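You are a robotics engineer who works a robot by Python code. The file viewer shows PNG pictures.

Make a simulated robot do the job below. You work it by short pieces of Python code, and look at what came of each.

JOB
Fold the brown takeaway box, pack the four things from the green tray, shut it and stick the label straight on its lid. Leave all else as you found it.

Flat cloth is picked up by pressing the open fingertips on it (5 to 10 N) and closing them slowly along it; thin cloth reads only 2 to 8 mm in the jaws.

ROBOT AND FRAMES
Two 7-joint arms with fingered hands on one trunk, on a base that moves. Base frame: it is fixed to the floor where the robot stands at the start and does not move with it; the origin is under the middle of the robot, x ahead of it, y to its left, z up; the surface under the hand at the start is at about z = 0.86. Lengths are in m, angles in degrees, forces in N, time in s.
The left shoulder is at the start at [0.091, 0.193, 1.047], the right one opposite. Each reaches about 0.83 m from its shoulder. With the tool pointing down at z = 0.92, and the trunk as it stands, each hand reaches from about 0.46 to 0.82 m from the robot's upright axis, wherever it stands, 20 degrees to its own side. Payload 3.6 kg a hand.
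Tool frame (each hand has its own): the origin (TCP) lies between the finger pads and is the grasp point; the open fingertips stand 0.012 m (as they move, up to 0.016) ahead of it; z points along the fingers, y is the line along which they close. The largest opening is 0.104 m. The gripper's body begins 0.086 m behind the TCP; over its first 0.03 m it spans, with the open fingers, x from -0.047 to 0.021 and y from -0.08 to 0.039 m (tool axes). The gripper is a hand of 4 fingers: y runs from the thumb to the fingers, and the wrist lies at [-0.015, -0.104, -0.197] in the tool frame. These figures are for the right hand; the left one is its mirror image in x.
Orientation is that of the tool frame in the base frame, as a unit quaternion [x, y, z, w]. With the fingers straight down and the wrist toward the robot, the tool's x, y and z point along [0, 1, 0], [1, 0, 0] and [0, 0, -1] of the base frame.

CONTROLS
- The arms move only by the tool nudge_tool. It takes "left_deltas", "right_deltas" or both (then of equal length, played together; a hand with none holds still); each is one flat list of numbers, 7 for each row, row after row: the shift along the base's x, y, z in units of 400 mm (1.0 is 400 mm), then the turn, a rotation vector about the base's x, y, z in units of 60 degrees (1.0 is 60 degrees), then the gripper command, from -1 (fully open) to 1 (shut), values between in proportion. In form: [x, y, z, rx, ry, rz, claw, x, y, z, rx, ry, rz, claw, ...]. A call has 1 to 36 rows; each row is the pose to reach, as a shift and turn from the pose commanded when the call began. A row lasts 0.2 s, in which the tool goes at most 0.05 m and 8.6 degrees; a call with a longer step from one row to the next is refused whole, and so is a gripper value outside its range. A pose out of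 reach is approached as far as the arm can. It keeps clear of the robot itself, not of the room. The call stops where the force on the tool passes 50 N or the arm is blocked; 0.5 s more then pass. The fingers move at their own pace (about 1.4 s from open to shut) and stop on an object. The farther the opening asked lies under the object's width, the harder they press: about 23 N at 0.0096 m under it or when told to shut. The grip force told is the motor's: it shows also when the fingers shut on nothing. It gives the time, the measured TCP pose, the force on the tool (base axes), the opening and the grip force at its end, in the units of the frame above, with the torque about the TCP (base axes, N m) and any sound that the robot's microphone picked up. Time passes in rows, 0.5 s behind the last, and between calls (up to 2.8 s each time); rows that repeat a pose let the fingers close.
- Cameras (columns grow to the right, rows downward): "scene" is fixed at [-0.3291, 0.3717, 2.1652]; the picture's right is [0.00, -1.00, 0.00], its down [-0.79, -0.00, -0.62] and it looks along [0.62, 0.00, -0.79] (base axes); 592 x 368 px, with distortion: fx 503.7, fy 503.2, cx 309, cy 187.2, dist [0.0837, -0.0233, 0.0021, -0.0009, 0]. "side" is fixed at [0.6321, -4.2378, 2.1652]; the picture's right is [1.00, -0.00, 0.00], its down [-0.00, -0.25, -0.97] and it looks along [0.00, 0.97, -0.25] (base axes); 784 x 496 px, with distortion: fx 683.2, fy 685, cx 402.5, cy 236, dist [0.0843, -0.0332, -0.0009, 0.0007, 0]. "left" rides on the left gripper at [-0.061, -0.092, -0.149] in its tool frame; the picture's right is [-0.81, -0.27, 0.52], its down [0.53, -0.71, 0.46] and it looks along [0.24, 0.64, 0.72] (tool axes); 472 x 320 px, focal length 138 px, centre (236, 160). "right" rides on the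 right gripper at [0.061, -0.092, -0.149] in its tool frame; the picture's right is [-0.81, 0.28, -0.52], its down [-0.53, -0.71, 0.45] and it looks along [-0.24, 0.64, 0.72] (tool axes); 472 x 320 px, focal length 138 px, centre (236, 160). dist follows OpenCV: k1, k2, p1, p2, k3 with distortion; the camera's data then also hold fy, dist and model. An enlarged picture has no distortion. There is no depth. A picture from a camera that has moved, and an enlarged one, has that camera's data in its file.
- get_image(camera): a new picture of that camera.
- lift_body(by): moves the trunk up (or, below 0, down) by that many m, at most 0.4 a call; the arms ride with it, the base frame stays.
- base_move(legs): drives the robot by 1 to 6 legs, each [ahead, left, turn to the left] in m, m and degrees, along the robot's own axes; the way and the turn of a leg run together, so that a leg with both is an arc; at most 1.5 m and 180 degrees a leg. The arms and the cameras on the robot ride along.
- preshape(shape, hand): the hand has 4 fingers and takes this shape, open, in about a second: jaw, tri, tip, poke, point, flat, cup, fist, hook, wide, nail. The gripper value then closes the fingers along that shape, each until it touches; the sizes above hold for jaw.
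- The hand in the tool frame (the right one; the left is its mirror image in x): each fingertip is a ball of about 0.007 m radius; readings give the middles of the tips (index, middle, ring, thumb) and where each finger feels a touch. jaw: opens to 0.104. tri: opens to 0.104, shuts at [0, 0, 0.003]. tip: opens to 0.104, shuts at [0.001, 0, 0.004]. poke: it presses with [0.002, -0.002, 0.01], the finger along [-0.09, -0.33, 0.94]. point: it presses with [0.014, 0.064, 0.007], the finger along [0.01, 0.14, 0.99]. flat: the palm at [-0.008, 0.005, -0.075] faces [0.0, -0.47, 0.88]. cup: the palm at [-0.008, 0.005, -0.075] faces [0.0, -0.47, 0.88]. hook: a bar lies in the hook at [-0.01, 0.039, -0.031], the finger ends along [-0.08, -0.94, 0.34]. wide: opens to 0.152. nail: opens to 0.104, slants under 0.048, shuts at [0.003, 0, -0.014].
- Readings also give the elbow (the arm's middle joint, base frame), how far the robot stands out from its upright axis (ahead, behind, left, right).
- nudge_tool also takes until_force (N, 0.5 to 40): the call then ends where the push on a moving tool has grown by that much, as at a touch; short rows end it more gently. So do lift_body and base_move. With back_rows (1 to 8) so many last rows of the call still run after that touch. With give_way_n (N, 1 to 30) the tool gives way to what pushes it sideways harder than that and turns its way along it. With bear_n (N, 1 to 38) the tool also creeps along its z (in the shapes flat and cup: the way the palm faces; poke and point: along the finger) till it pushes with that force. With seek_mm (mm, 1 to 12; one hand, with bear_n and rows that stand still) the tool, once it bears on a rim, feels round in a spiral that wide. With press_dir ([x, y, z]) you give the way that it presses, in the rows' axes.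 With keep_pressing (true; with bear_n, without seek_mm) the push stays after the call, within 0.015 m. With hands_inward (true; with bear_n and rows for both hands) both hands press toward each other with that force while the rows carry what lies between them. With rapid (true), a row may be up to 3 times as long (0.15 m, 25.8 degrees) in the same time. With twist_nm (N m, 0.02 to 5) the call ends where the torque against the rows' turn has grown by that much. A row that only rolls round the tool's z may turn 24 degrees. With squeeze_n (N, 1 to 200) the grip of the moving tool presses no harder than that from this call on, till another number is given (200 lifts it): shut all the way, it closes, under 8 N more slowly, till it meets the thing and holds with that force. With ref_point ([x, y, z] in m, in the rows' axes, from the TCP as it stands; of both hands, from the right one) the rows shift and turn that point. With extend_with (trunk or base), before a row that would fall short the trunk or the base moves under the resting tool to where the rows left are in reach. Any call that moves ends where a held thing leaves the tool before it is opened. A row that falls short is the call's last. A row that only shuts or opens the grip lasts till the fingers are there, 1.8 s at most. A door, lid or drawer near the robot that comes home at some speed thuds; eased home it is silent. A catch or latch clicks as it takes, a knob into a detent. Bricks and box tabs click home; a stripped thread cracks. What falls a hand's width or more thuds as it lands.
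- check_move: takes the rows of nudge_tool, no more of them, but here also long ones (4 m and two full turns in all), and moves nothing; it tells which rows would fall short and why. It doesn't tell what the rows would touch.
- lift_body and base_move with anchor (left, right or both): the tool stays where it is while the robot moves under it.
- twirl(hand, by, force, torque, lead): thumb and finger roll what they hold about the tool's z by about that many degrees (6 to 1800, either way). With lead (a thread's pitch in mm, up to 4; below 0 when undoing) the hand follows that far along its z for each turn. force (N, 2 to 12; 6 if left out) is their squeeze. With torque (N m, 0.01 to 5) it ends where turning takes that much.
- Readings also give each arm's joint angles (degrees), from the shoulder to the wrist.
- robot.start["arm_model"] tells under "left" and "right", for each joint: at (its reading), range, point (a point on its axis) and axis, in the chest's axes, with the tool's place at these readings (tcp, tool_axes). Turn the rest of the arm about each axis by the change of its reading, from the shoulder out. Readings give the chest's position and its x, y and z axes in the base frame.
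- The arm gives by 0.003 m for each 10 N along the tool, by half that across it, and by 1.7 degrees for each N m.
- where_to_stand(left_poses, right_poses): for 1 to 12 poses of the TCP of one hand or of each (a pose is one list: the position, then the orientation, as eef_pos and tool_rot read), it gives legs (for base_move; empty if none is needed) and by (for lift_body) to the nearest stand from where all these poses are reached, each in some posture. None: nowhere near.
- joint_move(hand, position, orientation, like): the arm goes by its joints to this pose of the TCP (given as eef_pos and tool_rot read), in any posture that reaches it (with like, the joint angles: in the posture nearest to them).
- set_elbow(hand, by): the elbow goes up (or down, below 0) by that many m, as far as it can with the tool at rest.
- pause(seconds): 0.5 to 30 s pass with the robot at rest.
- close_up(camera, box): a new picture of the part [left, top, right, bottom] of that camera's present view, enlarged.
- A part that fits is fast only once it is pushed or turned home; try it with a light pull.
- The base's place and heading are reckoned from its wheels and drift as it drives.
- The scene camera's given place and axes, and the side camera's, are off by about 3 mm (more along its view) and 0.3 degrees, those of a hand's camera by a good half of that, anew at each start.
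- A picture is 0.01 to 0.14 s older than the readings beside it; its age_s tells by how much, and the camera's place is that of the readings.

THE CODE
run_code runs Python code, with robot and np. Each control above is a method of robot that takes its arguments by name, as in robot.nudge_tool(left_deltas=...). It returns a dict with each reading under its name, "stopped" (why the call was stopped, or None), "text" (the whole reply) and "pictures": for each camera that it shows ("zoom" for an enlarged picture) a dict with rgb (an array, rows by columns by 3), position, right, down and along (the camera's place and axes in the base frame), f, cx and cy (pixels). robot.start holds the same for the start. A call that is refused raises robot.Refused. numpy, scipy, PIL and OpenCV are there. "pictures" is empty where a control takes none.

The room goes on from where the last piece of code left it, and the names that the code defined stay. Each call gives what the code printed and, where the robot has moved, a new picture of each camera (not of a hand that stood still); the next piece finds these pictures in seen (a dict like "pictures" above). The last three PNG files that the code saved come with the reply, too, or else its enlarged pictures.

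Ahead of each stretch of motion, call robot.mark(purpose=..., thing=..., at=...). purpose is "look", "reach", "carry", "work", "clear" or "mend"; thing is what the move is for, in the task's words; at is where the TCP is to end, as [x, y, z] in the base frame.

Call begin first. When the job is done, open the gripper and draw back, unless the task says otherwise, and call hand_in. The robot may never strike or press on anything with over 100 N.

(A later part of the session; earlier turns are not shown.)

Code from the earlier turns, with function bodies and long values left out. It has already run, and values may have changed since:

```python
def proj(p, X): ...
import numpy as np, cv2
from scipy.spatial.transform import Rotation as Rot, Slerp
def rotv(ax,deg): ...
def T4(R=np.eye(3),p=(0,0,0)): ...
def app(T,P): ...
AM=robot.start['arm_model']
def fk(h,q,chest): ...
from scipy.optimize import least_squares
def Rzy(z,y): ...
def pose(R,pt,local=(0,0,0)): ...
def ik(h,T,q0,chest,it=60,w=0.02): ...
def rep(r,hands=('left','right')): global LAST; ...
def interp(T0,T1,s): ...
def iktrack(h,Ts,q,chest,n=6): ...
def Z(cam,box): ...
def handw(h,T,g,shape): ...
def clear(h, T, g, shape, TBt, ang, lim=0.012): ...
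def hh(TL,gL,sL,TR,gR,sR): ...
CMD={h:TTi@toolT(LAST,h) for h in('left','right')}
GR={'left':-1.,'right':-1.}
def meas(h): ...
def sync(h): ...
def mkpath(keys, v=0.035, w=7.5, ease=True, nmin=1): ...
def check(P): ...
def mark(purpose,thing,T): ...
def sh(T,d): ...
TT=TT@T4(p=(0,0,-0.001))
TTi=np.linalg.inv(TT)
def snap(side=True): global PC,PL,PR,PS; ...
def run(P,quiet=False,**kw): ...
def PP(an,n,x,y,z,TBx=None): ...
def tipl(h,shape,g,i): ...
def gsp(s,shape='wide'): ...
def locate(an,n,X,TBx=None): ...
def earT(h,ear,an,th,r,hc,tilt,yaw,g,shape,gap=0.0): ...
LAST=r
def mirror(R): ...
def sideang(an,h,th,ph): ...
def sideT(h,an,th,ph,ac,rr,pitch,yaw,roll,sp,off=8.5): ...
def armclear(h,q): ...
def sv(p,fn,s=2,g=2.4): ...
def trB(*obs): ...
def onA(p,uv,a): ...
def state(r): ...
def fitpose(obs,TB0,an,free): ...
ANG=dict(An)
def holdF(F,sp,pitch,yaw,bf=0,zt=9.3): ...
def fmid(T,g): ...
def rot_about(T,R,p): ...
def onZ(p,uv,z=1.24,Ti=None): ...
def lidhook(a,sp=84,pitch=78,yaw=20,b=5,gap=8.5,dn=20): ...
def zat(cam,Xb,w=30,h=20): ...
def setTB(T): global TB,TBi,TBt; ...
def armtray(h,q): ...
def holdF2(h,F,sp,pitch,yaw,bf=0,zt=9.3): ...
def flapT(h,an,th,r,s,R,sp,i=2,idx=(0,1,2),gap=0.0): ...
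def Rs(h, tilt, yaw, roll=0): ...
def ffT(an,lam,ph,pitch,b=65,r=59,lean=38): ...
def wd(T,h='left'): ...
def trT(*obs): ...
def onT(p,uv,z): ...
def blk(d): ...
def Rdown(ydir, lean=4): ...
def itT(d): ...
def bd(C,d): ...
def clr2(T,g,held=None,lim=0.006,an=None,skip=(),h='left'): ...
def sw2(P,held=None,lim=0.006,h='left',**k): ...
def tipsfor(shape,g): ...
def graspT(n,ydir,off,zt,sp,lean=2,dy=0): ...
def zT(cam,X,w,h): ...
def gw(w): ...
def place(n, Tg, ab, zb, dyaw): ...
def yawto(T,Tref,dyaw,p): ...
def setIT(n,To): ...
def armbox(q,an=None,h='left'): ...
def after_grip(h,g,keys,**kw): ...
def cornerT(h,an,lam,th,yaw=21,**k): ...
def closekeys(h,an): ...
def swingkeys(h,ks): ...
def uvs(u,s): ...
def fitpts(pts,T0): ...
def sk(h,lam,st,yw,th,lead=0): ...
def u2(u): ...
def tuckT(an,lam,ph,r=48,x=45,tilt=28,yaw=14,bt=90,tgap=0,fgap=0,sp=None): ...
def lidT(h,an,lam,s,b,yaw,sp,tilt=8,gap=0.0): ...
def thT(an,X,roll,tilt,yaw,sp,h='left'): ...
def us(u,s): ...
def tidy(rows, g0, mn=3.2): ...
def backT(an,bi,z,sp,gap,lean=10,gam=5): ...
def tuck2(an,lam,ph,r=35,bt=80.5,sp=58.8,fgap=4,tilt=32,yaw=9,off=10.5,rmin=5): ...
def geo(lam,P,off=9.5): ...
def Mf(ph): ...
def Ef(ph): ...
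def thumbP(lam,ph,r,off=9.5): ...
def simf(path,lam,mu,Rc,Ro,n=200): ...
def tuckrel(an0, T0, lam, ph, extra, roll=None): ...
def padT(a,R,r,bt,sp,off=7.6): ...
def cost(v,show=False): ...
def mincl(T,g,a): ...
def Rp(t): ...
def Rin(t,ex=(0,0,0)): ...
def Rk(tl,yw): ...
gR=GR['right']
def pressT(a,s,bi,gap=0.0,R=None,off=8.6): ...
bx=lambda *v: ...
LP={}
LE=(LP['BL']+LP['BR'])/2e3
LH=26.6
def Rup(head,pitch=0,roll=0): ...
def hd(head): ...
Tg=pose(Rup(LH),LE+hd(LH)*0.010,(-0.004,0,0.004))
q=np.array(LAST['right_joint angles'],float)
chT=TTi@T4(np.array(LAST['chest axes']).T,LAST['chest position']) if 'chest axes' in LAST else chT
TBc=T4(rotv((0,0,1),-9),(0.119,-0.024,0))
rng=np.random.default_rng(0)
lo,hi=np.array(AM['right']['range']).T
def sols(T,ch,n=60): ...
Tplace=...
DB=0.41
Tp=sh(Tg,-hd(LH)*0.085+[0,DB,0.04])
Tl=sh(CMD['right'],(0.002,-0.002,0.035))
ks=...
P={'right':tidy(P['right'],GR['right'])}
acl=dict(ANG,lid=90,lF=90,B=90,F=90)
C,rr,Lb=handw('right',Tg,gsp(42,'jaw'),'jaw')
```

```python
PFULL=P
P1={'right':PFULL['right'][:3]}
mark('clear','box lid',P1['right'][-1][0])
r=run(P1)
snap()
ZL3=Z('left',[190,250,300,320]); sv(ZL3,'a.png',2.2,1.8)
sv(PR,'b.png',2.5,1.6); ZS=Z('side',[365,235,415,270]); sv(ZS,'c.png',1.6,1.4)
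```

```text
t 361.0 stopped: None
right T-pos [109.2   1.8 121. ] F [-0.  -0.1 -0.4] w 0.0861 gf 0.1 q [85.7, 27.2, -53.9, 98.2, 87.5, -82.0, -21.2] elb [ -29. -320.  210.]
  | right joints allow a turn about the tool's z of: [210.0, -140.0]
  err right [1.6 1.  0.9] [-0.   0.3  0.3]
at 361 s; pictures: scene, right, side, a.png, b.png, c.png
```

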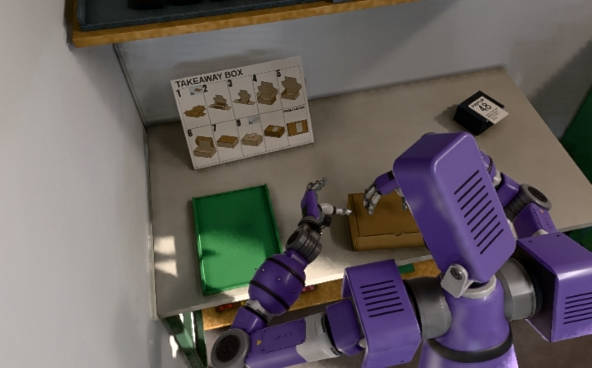

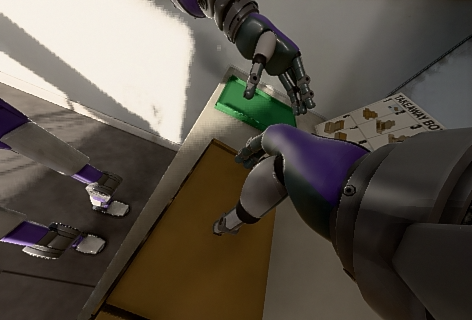

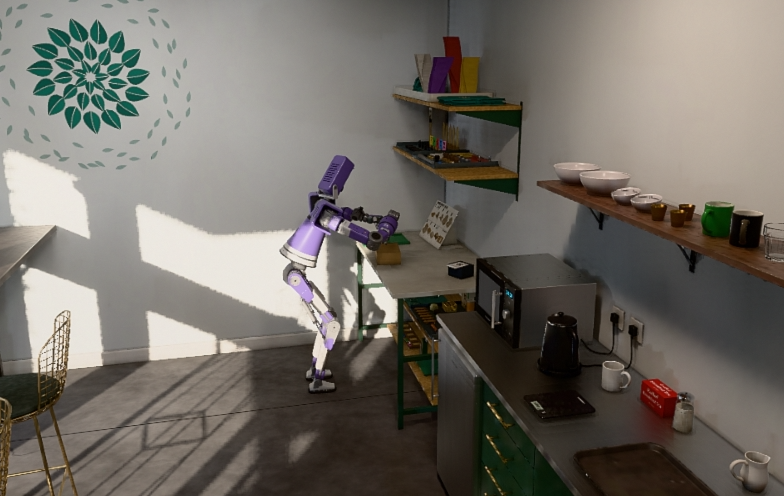

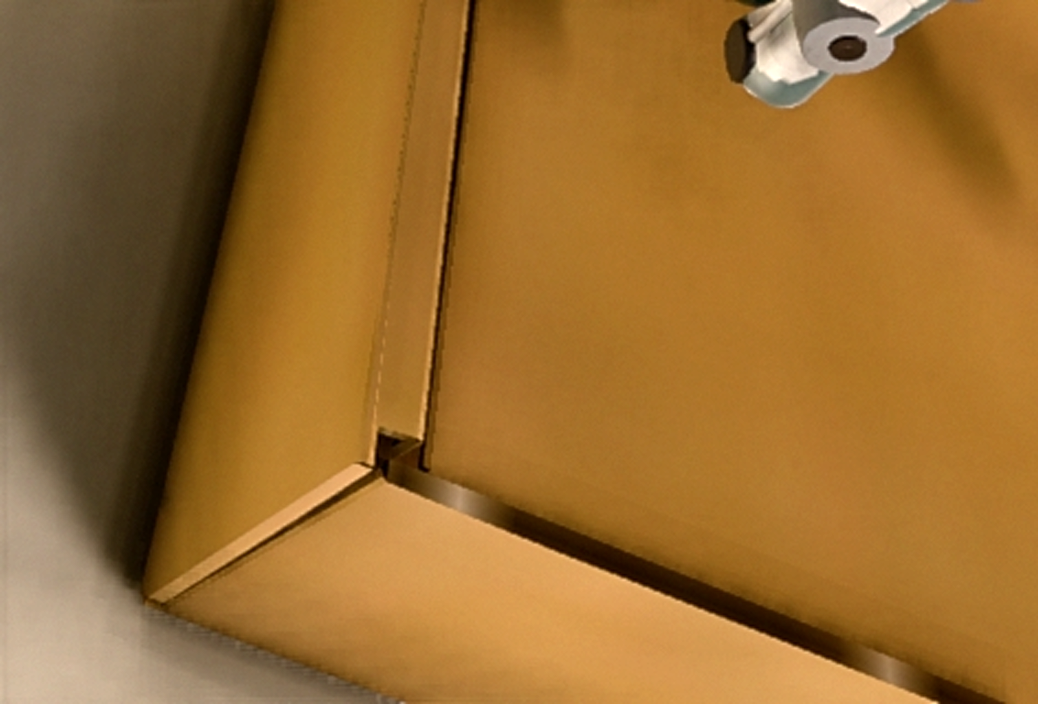

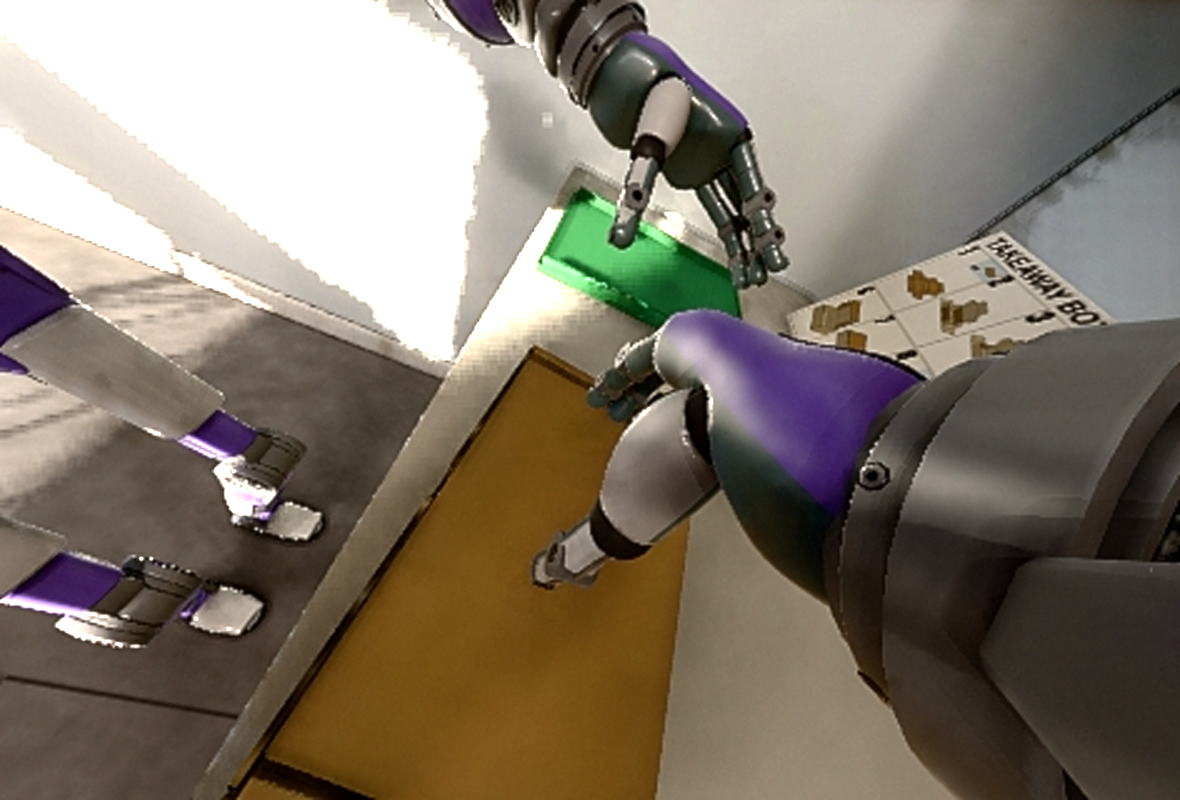

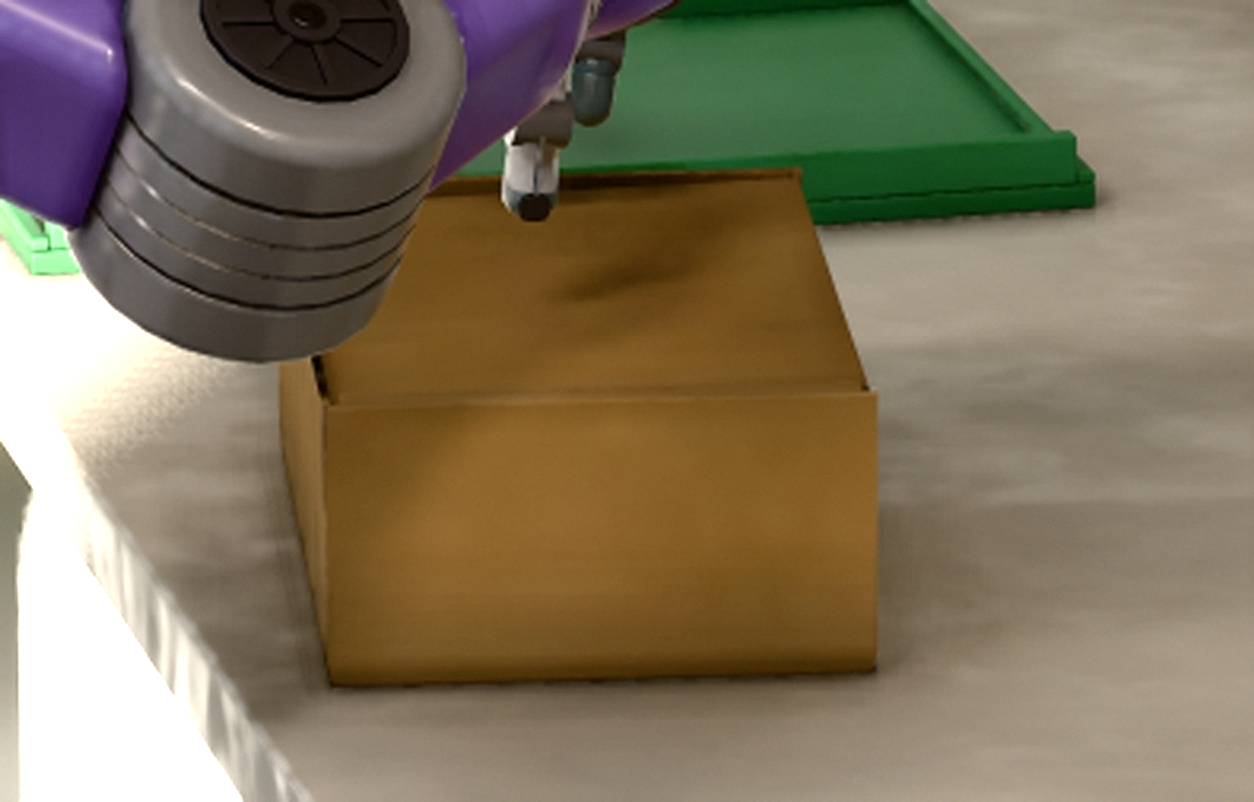

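```python
P={'right':PFULL['right'][3:]}
mark('reach','label',sh(Tp,(0,-DB,0)))
r=run(P)
print(clear('left',meas('left'),-1,'jaw',TBc,acl,0.08),((lambda C,rr,L:(C[:,2]-rr).min()*1e3)(*handw('left',meas('left'),-1,'jaw'))).round())
if not r['stopped'] and np.linalg.norm(meas('right')[:3,3]-Tp[:3,3])<0.006:
    r=robot.base_move(legs=[[-0.004,-DB,0]]); rep(r); sync('left'); sync('right')
    print(r['text'].split('robot x')[1][:200])
```

```text
t 366.3 stopped: None
right T-pos [ 336.8 -141.4  113.6] F [-0.6 -0.4  0. ] w 0.0284 gf 0.1 q [92.1, 45.7, -78.8, 92.7, 47.3, -36.5, -147.0] elb [ -69. -398.  248.]
  | right joints allow a turn about the tool's z of: [30.0, -170.0]
  err right [-0.2  0.1  0.3] [-0.3 -0.3 -0. ]
 160.0
t 370.4 stopped: None
left T-pos [ 128.2 -250.   185. ] F [-0.4 -1.  -0.1] w 0.1032 gf 0.0 q [27.2, 65.9, -12.6, 136.1, 28.2, -33.8, 108.2] elb [-254.   72.  204.]
right T-pos [ 330.3 -540.3  113.5] F [-1.   0.6 -0.1] w 0.0265 gf 0.1 q [92.1, 45.7, -78.8, 92.7, 47.5, -36.5, -147.0] elb [ -75. -801.  248.]
, y, heading: [0.1571, -0.343, 13.3]
stands out: [0.704, 0.26, 0.552, 0.467]
chest position: [0.2016, -0.3351, 1.2093]
chest axes: [[0.8795, 0.209, -0.4276], [-0.2312, 0.9729, 0.0], [0.416, 0.0988, 0.
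at 370 s; pictures: scene, right, left, side
```

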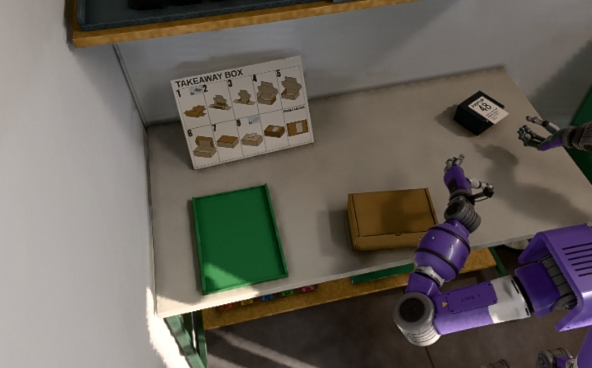

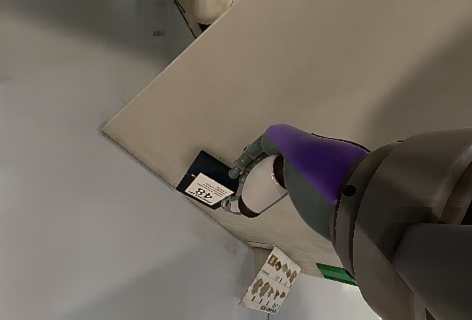

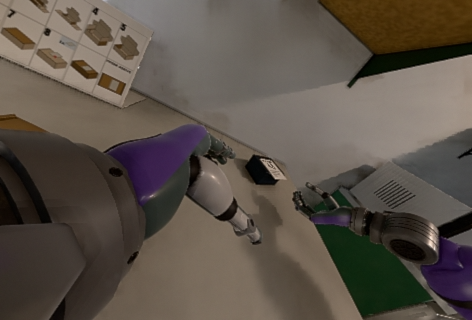

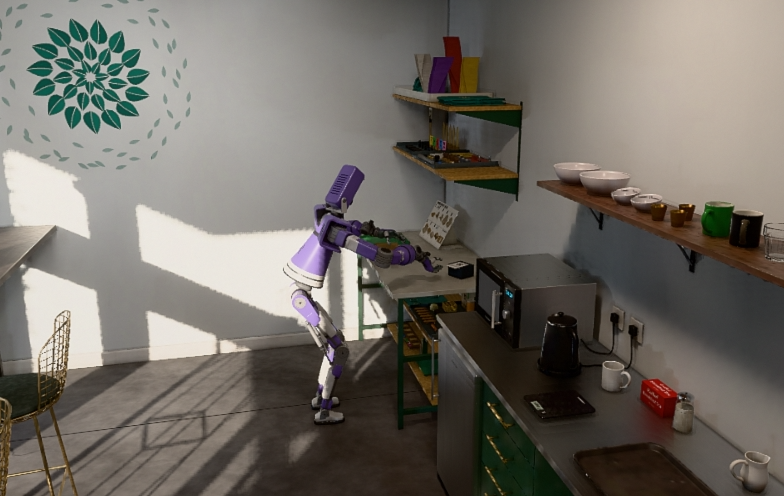

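```python
ZR4=Z('right',[168,145,250,222]); ZL4=Z('left',[238,148,298,192]); BOXC=Z('scene',[335,175,450,260])
sv(ZR4,'a.png',2.5,1.4); sv(ZL4,'b.png',2.2,1.6); sv(BOXC,'c.png',2,1.4)
```

```text
at 370 s; pictures: a.png, b.png, c.png
```

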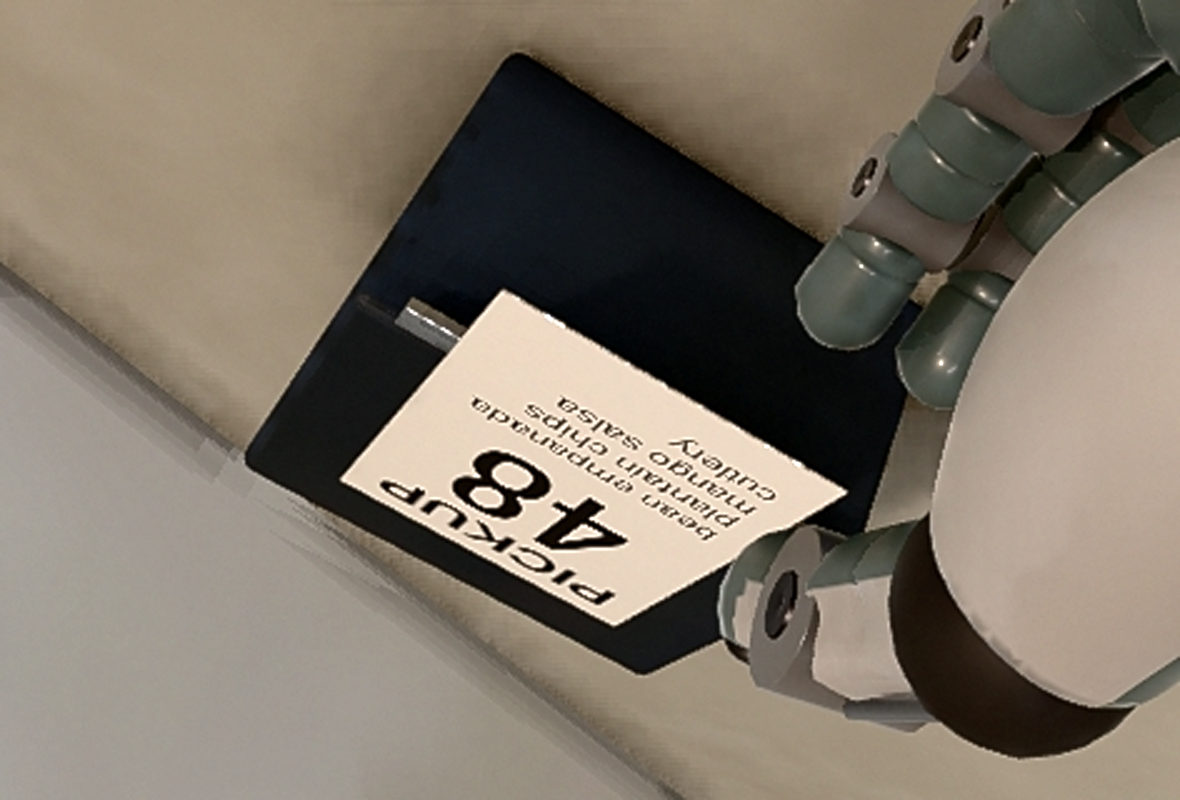

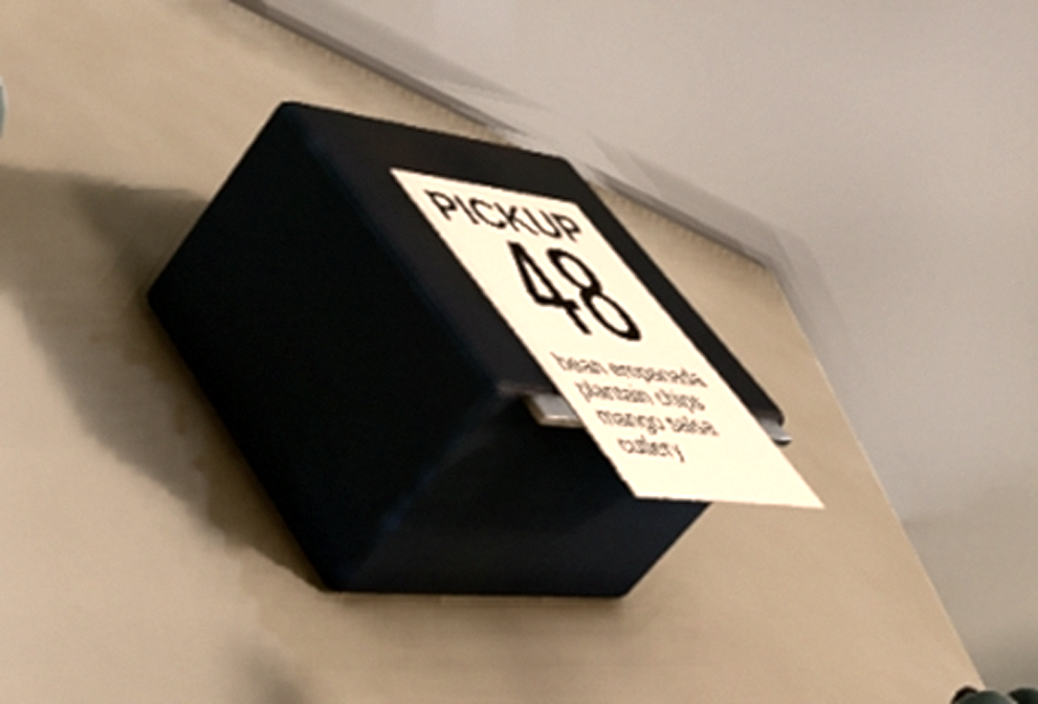

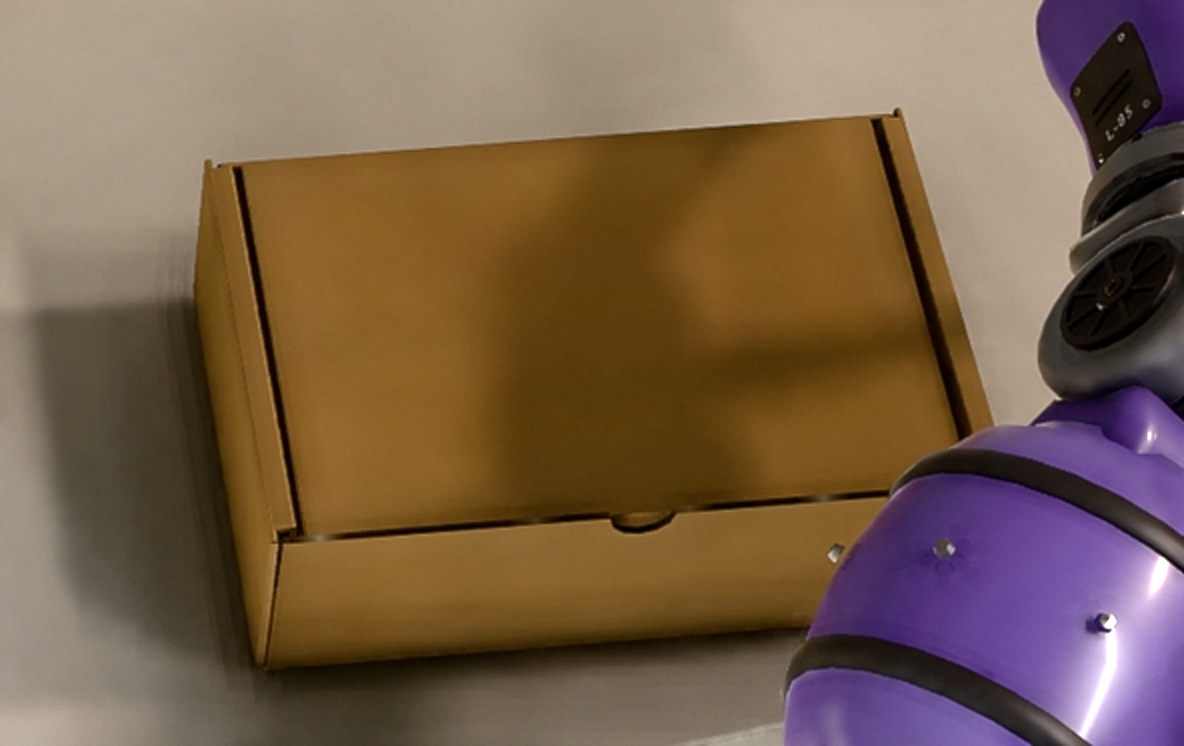

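```python
LC2={'TL':[(ZR4,us((614,626),2.5)),(ZL4,us((390,168),2.2))],'TR':[(ZR4,us((341,479),2.5)),(ZL4,us((576,203),2.2))],'BL':[(ZR4,us((849,490),2.5)),(ZL4,us((636,497),2.2))],'BR':[(ZR4,us((503,289),2.5)),(ZL4,us((824,508),2.2))]}
LP2={}
for k,o in LC2.items():
    X,e=trT(*o); LP2[k]=X; print(k,X,e,(X-LP[k]).round(1))
print('bar',trT((ZR4,us((409,299),2.5)),(ZL4,us((791,441),2.2))))
LM={'TL':(57,38.2),'TR':(57,-38.2),'BL':(-57,38.2),'BR':(-57,-38.2)}
def fitlabel(obs,T0,free6=False):
    def mk(x): return T0@T4(Rot.from_rotvec(np.radians([x[4] if free6 else 0,x[5] if free6 else 0,x[3]])).as_matrix(),x[:3]/1e3)
    def f(x):
        o=[]
        for k,p,uv in obs:
            X=app(TT@mk(x),np.array([*LM[k],0])/1e3); o+=list((proj(p,X)-((np.array(uv)+0.5)/2-0.5))*((X-p['position'])@p['along'])/p['f']*1e3)
        return np.array(o)
    s=least_squares(f,np.zeros(6)); T=mk(s.x); print('centre',(T[:3,3]*1e3).round(1),'end',(app(T,np.array([-0.057,0,0]))*1e3).round(1),'ypr',Rot.from_matrix(T[:3,:3]).as_euler('ZYX',degrees=True).round(2),'res',s.fun.round(1)); return T
TL0=T4(rotv((0,0,1),LH),sum(LP.values())/4e3)
TLr=fitlabel([(k,*o[0]) for k,o in LC2.items()],TL0)
TLb=fitlabel([(k,*oo) for k,o in LC2.items() for oo in o],TL0)
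print(LAST['right_fingertips'])
```

```text
TL [ 489.2 -418.    74.1] [0.4 0.4] [-1.4  8.9 -0.5]
TR [ 522.9 -486.3   74.4] [0.8 0.8] [-2.2  9.5 -0.1]
BL [ 386.4 -469.5   72.9] [0.4 0.4] [-2.6  8.9 -0.3]
BR [ 421.  -537.5   73.2] [0.5 0.5] [-1.7  9.1 -0.3]
bar (array([ 448.1, -537.6,   72.2]), array([1.1, 1.1]))
centre [ 453.6 -478.7   73.8] end [ 402.6 -504.3   73.8] ypr [26.64  0.    0.  ] res [ 0.6 -0.4 -0.2 -0.4 -0.1  0.7 -0.3  0.1]
centre [ 454.8 -477.8   73.7] end [ 403.8 -503.4   73.7] ypr [26.61  0.    0.  ] res [ 0.2 -0.1 -0.2  1.  -0.3 -0.  -0.7  1.3 -0.6  1.1  0.1 -0.4 -0.5  0.7  0.2  0.2]
[[0.0055, 0.0209, 0.0034], [-0.0109, 0.0212, 0.0039], [-0.0287, 0.0215, 0.0006], [0.0006, -0.0211, 0.0035]]
at 370 s; pictures: none, as the robot has not moved
```

```python
TLab=T4(rotv((0,0,1),26.6),(TLr[:3,3]+TLb[:3,3])/2); LE=app(TLab,np.array([-0.057,0,-0.0004]))
Tg=pose(Rup(LH),LE+hd(LH)*0.011,(-0.003,-0.0003,0.0038)); g42=GR['right']
ks=[sh(Tg,-hd(LH)*0.055+[0,0,0.014]),sh(Tg,-hd(LH)*0.028+[0,0,0.001]),Tg]
P=mkpath({'right':[(T,g42) for T in ks]},v=[0.022,0.016,0.009],w=6); check(P)
mark('reach','label',Tg)
r=run(P)
ZR4=Z('right',[160,150,270,260]); ZL4=Z('left',[250,150,320,205]); ZS2=zT('side',(430,-520,60),40,26)
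sv(ZR4,'a.png',2.5,1.4); sv(ZL4,'b.png',2.2,1.6); sv(ZS2,'c.png',1.6,1.4)
```

```text
8 rows: ['every row is in reach']
t 372.4 stopped: None
right T-pos [ 409.4 -503.6   74.2] F [ 0.2 -0.1 -0.1] w 0.0265 gf 0.1 q [94.6, 27.2, -83.0, 61.7, 60.7, -26.9, -162.9] elb [ -24. -716.  241.]
  | right joints allow a turn about the tool's z of: [0.0, -120.0]
  err right [-1.6 -0.4  1.1] [-0.3 -0.2  0.3]
at 372 s; pictures: scene, right, side, a.png, b.png, c.png
```

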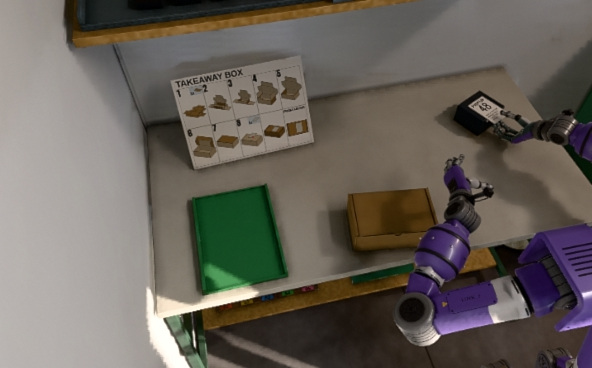

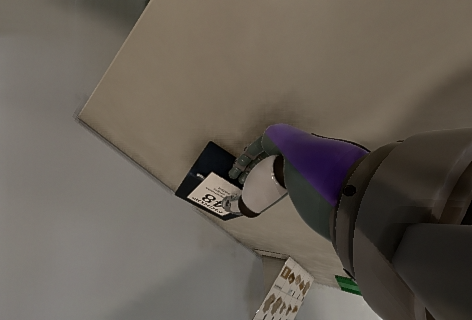

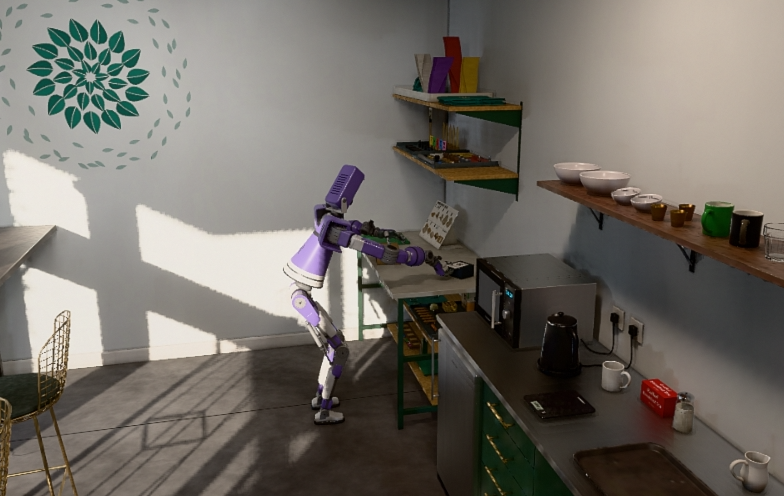

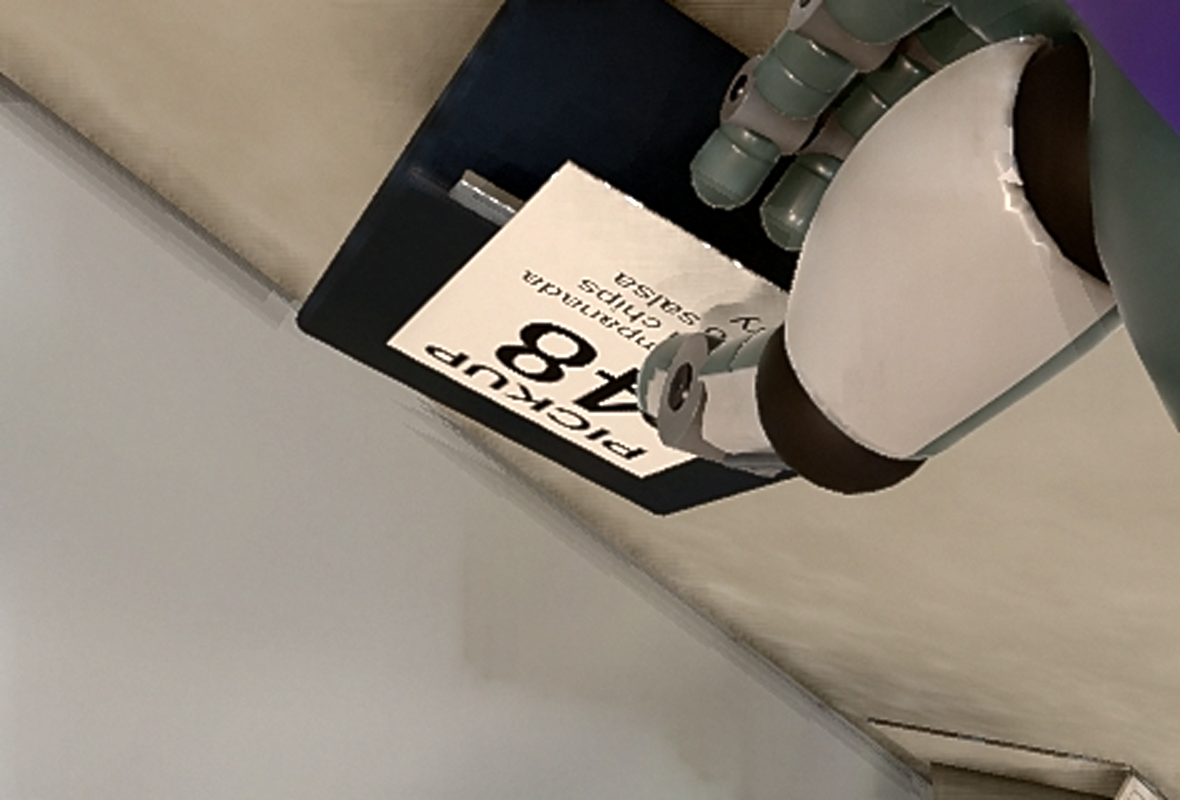

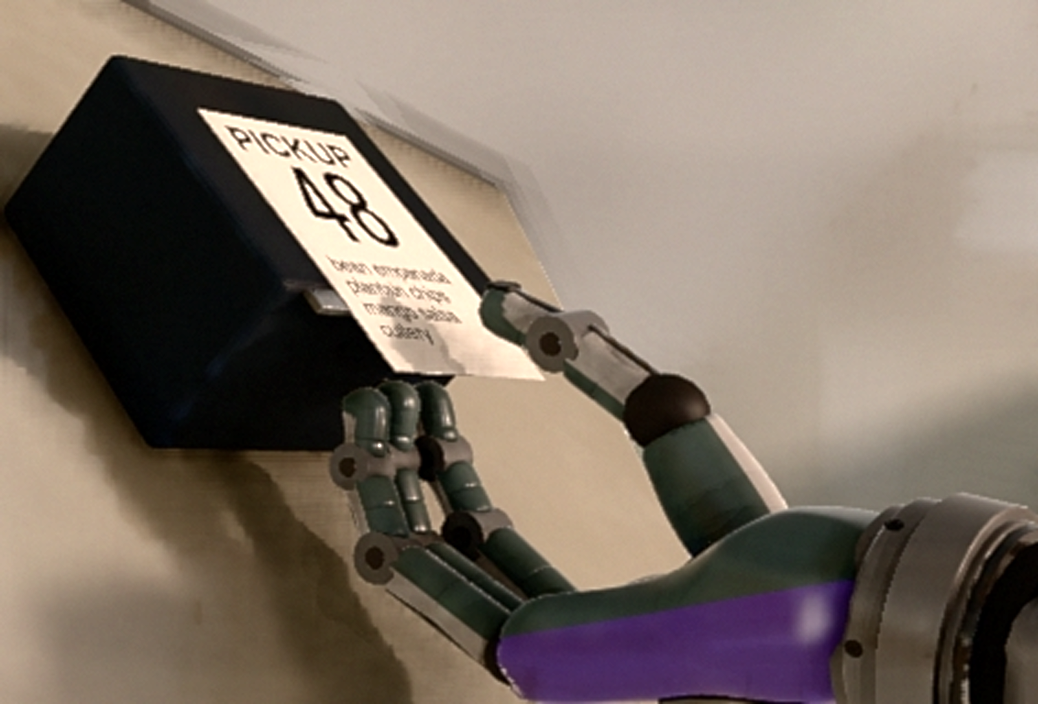

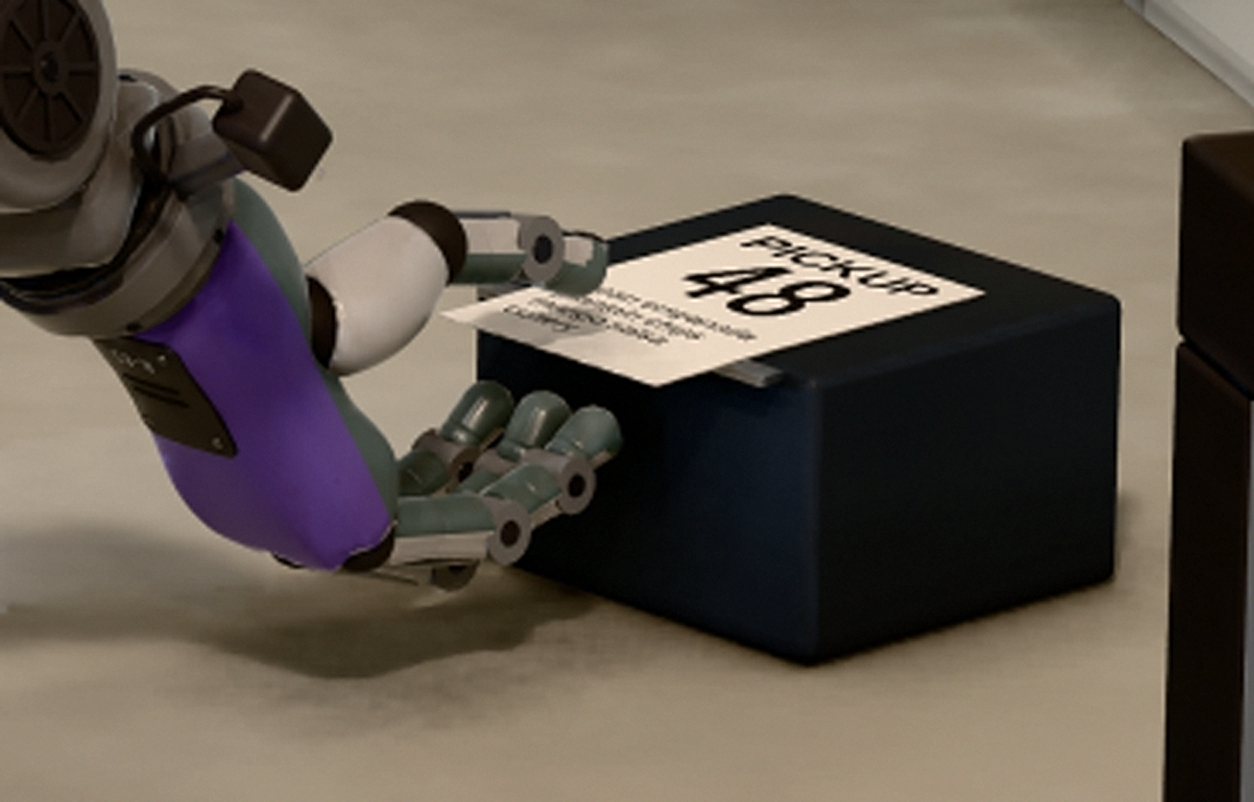

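```python
ob=[('TL',ZR4,us((642,478),2.5)),('TR',ZR4,us((387,342),2.5)),('BR',ZR4,us((571,160),2.5)),('TL',ZL4,us((198,109),2.2)),('TR',ZL4,us((346,137),2.2)),('BL',ZL4,us((395,372),2.2)),('BR',ZL4,us((546,380),2.2))]
Tl_=fitlabel(ob,TLab)
print('label end in tool',(app(np.linalg.inv(meas('right')),app(Tl_,np.array([-0.057,0,0])))*1e3).round(1))
print('thumb seen',trT((ZL4,us((505,312),2.2)),(ZR4,us((668,385),2.5))),(app(meas('right'),np.array(LAST['right_fingertips'][3]))*1e3).round(1))
```

```text
centre [ 455.8 -478.4   73.2] end [ 404.8 -503.9   73.2] ypr [26.55  0.    0.  ] res [-0.2 -0.   0.1  0.3 -0.8  1.2 -0.   0.9 -0.2  1.2 -0.  -0.6 -0.1  0.3]
label end in tool [-1.9  1.  -4.2]
thumb seen (array([ 414.4, -503.6,   93.1]), array([0.8, 0.8])) [ 412.8 -502.5   95.3]
at 372 s; pictures: none, as the robot has not moved
```

```python
Tg2=sh(CMD['right'],hd(LH)*0.0022+[0,0,-0.0003])
P={'right':[(sh(Tg2,-hd(LH)*0.0008),gsp(30,'jaw')),(Tg2,gsp(20,'jaw')),(Tg2,1.0),(Tg2,1.0)]}
mark('reach','label',Tg2)
r=run(P,squeeze_n=8)
print(LAST['right_fingertips'])
ZR4=Z('right',[160,150,270,260]); ZL4=Z('left',[250,150,320,205]); ZS2=zT('side',(430,-520,60),40,26)
sv(ZR4,'a.png',2.5,1.4); sv(ZL4,'b.png',2.2,1.6); sv(ZS2,'c.png',1.6,1.4)
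```

```text
t 374.1 stopped: None
right T-pos [ 413.4 -501.9   73.5] F [ 1.5 -0.1  1.6] w 0.0008 gf 7.4 q [94.8, 26.4, -83.1, 60.4, 61.7, -26.6, -163.9] elb [ -16. -709.  241.]
  | left_mean force: [0.05, -0.01, 0.32]
  | right_mean force: [0.45, 0.01, 0.62]
  | right_touch: [[0.0057, -0.0005, 0.0028], [-0.011, 0.0007, 0.0022], -, [-0.0001, -0.0008, 0.0026]]
  | right joints allow a turn about the tool's z of: [0.0, -120.0]
  err right [0.4 0.3 0.7] [-0.3 -0.3  0.2]
[[0.0068, 0.0054, 0.0034], [-0.0115, 0.0056, 0.0025], [-0.0272, 0.0008, 0.0007], [-0.0002, -0.0061, 0.002]]
at 374 s; pictures: scene, right, side, a.png, b.png, c.png
```

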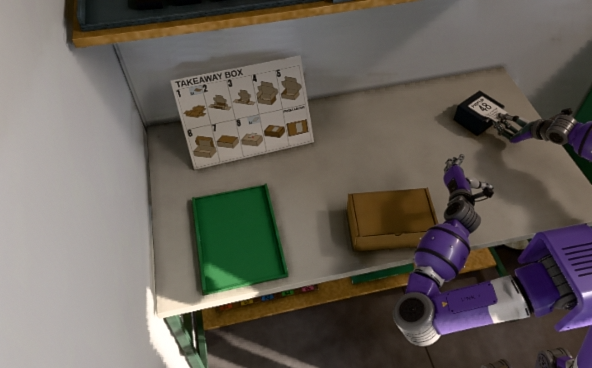

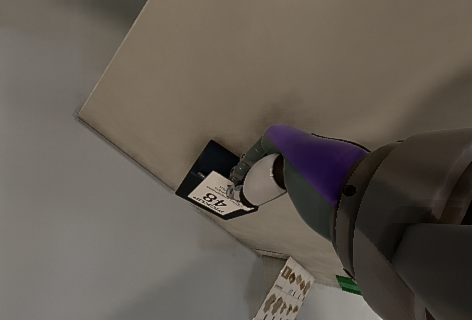

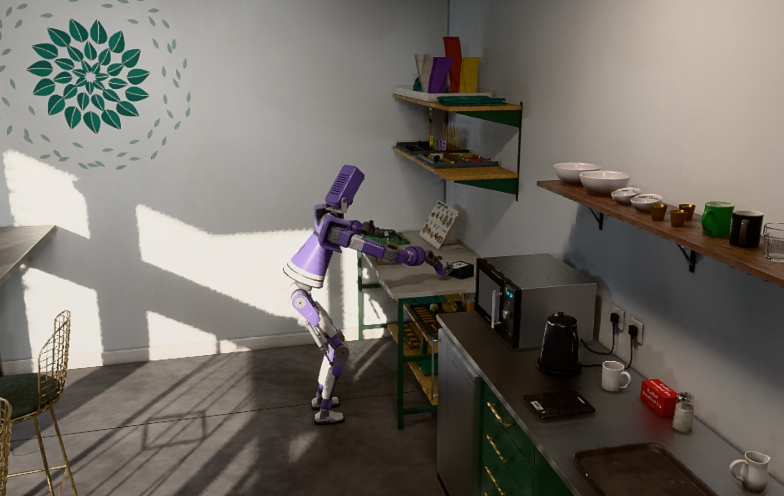

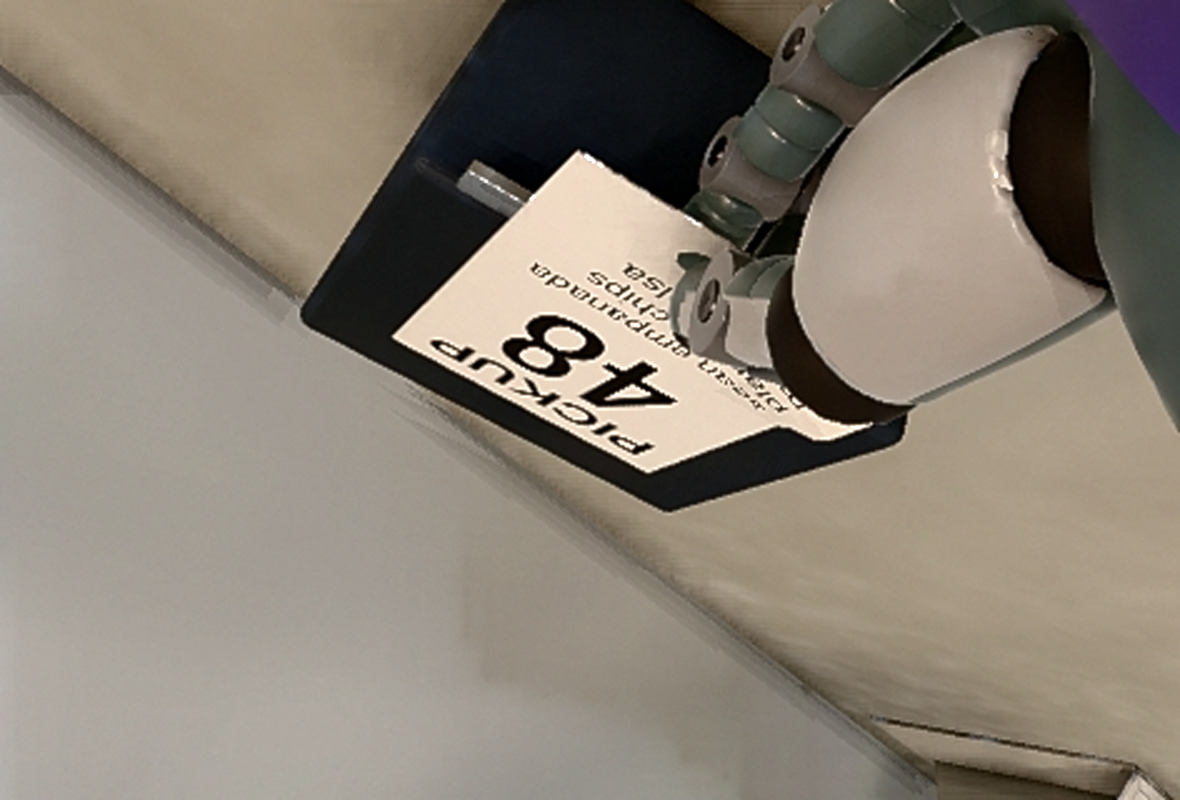

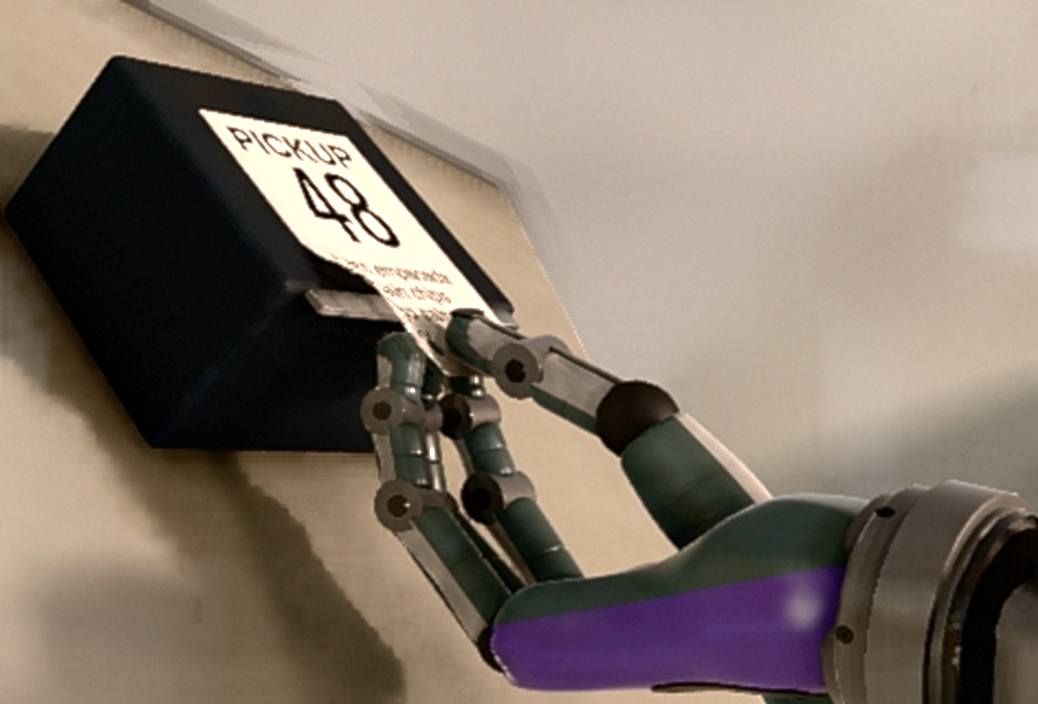

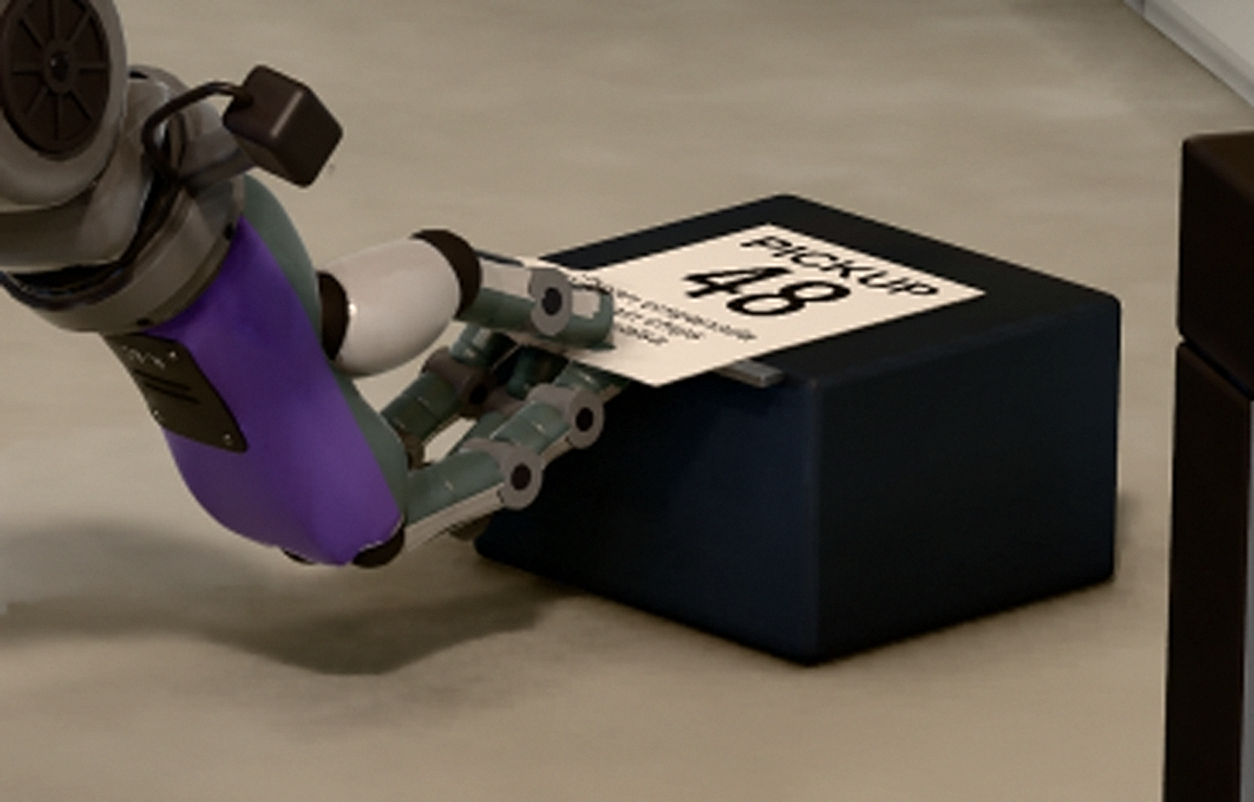

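```python
pl=np.array([0,0,0.003]); X0=app(CMD['right'],pl)
def peelT(L,th,pitch): return pose(Rup(LH,pitch),X0+hd(LH)*L*(1-np.cos(np.radians(th)))/1e3+[0,0,L*np.sin(np.radians(th))/1e3],pl)
ks=[peelT(35,18,4),peelT(55,25,10),peelT(75,30,16)]
P=mkpath({'right':[(T,1.0) for T in ks]},v=0.005,w=3); check(P)
mark('work','label (peel it off the dispenser)',ks[-1])
r=run(P,until_force=5)
ZR4=Z('right',[150,130,290,260]); ZL4=Z('left',[250,145,330,210]); ZS2=zT('side',(430,-520,80),44,30)
sv(ZR4,'a.png',2.5,1.4); sv(ZL4,'b.png',2.2,1.6); sv(ZS2,'c.png',1.6,1.4)
```

```text
9 rows: ['right hand would fall short: row 8, 9 (row 8: joint 7 at its end (1 is at the shoulder); short by 0.004 m and 1.0 degrees; another posture of the arm reaches the last pose; with extend_with the robot looks for a place from which the rows are in reach)']
t 376.2 stopped: None
right T-pos [ 419.9 -500.6  106.9] F [-0.   0.3  0.3] w 0.0002 gf 8.3 q [109.8, 20.8, -97.2, 52.1, 86.8, -40.7, -173.1] elb [   5. -680.  308.]
  | right_touch: [[0.0058, -0.001, 0.0032], [-0.0111, -0.0007, 0.0039], -, [0.0004, -0.0005, 0.0014]]
  | right hand out of reach, approached as far as the arm can: row 8 (row 8: joint 7 at its end (1 is at the shoulder); short by 0.003 m and 1.0 degrees)
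  | right joints allow a turn about the tool's z of: [0.0, -180.0]
  err right [-2.2 -2.9 -4.2] [ 0.6 -2.  -0.1]
  synced right
at 376 s; pictures: scene, right, side, a.png, b.png, c.png
```

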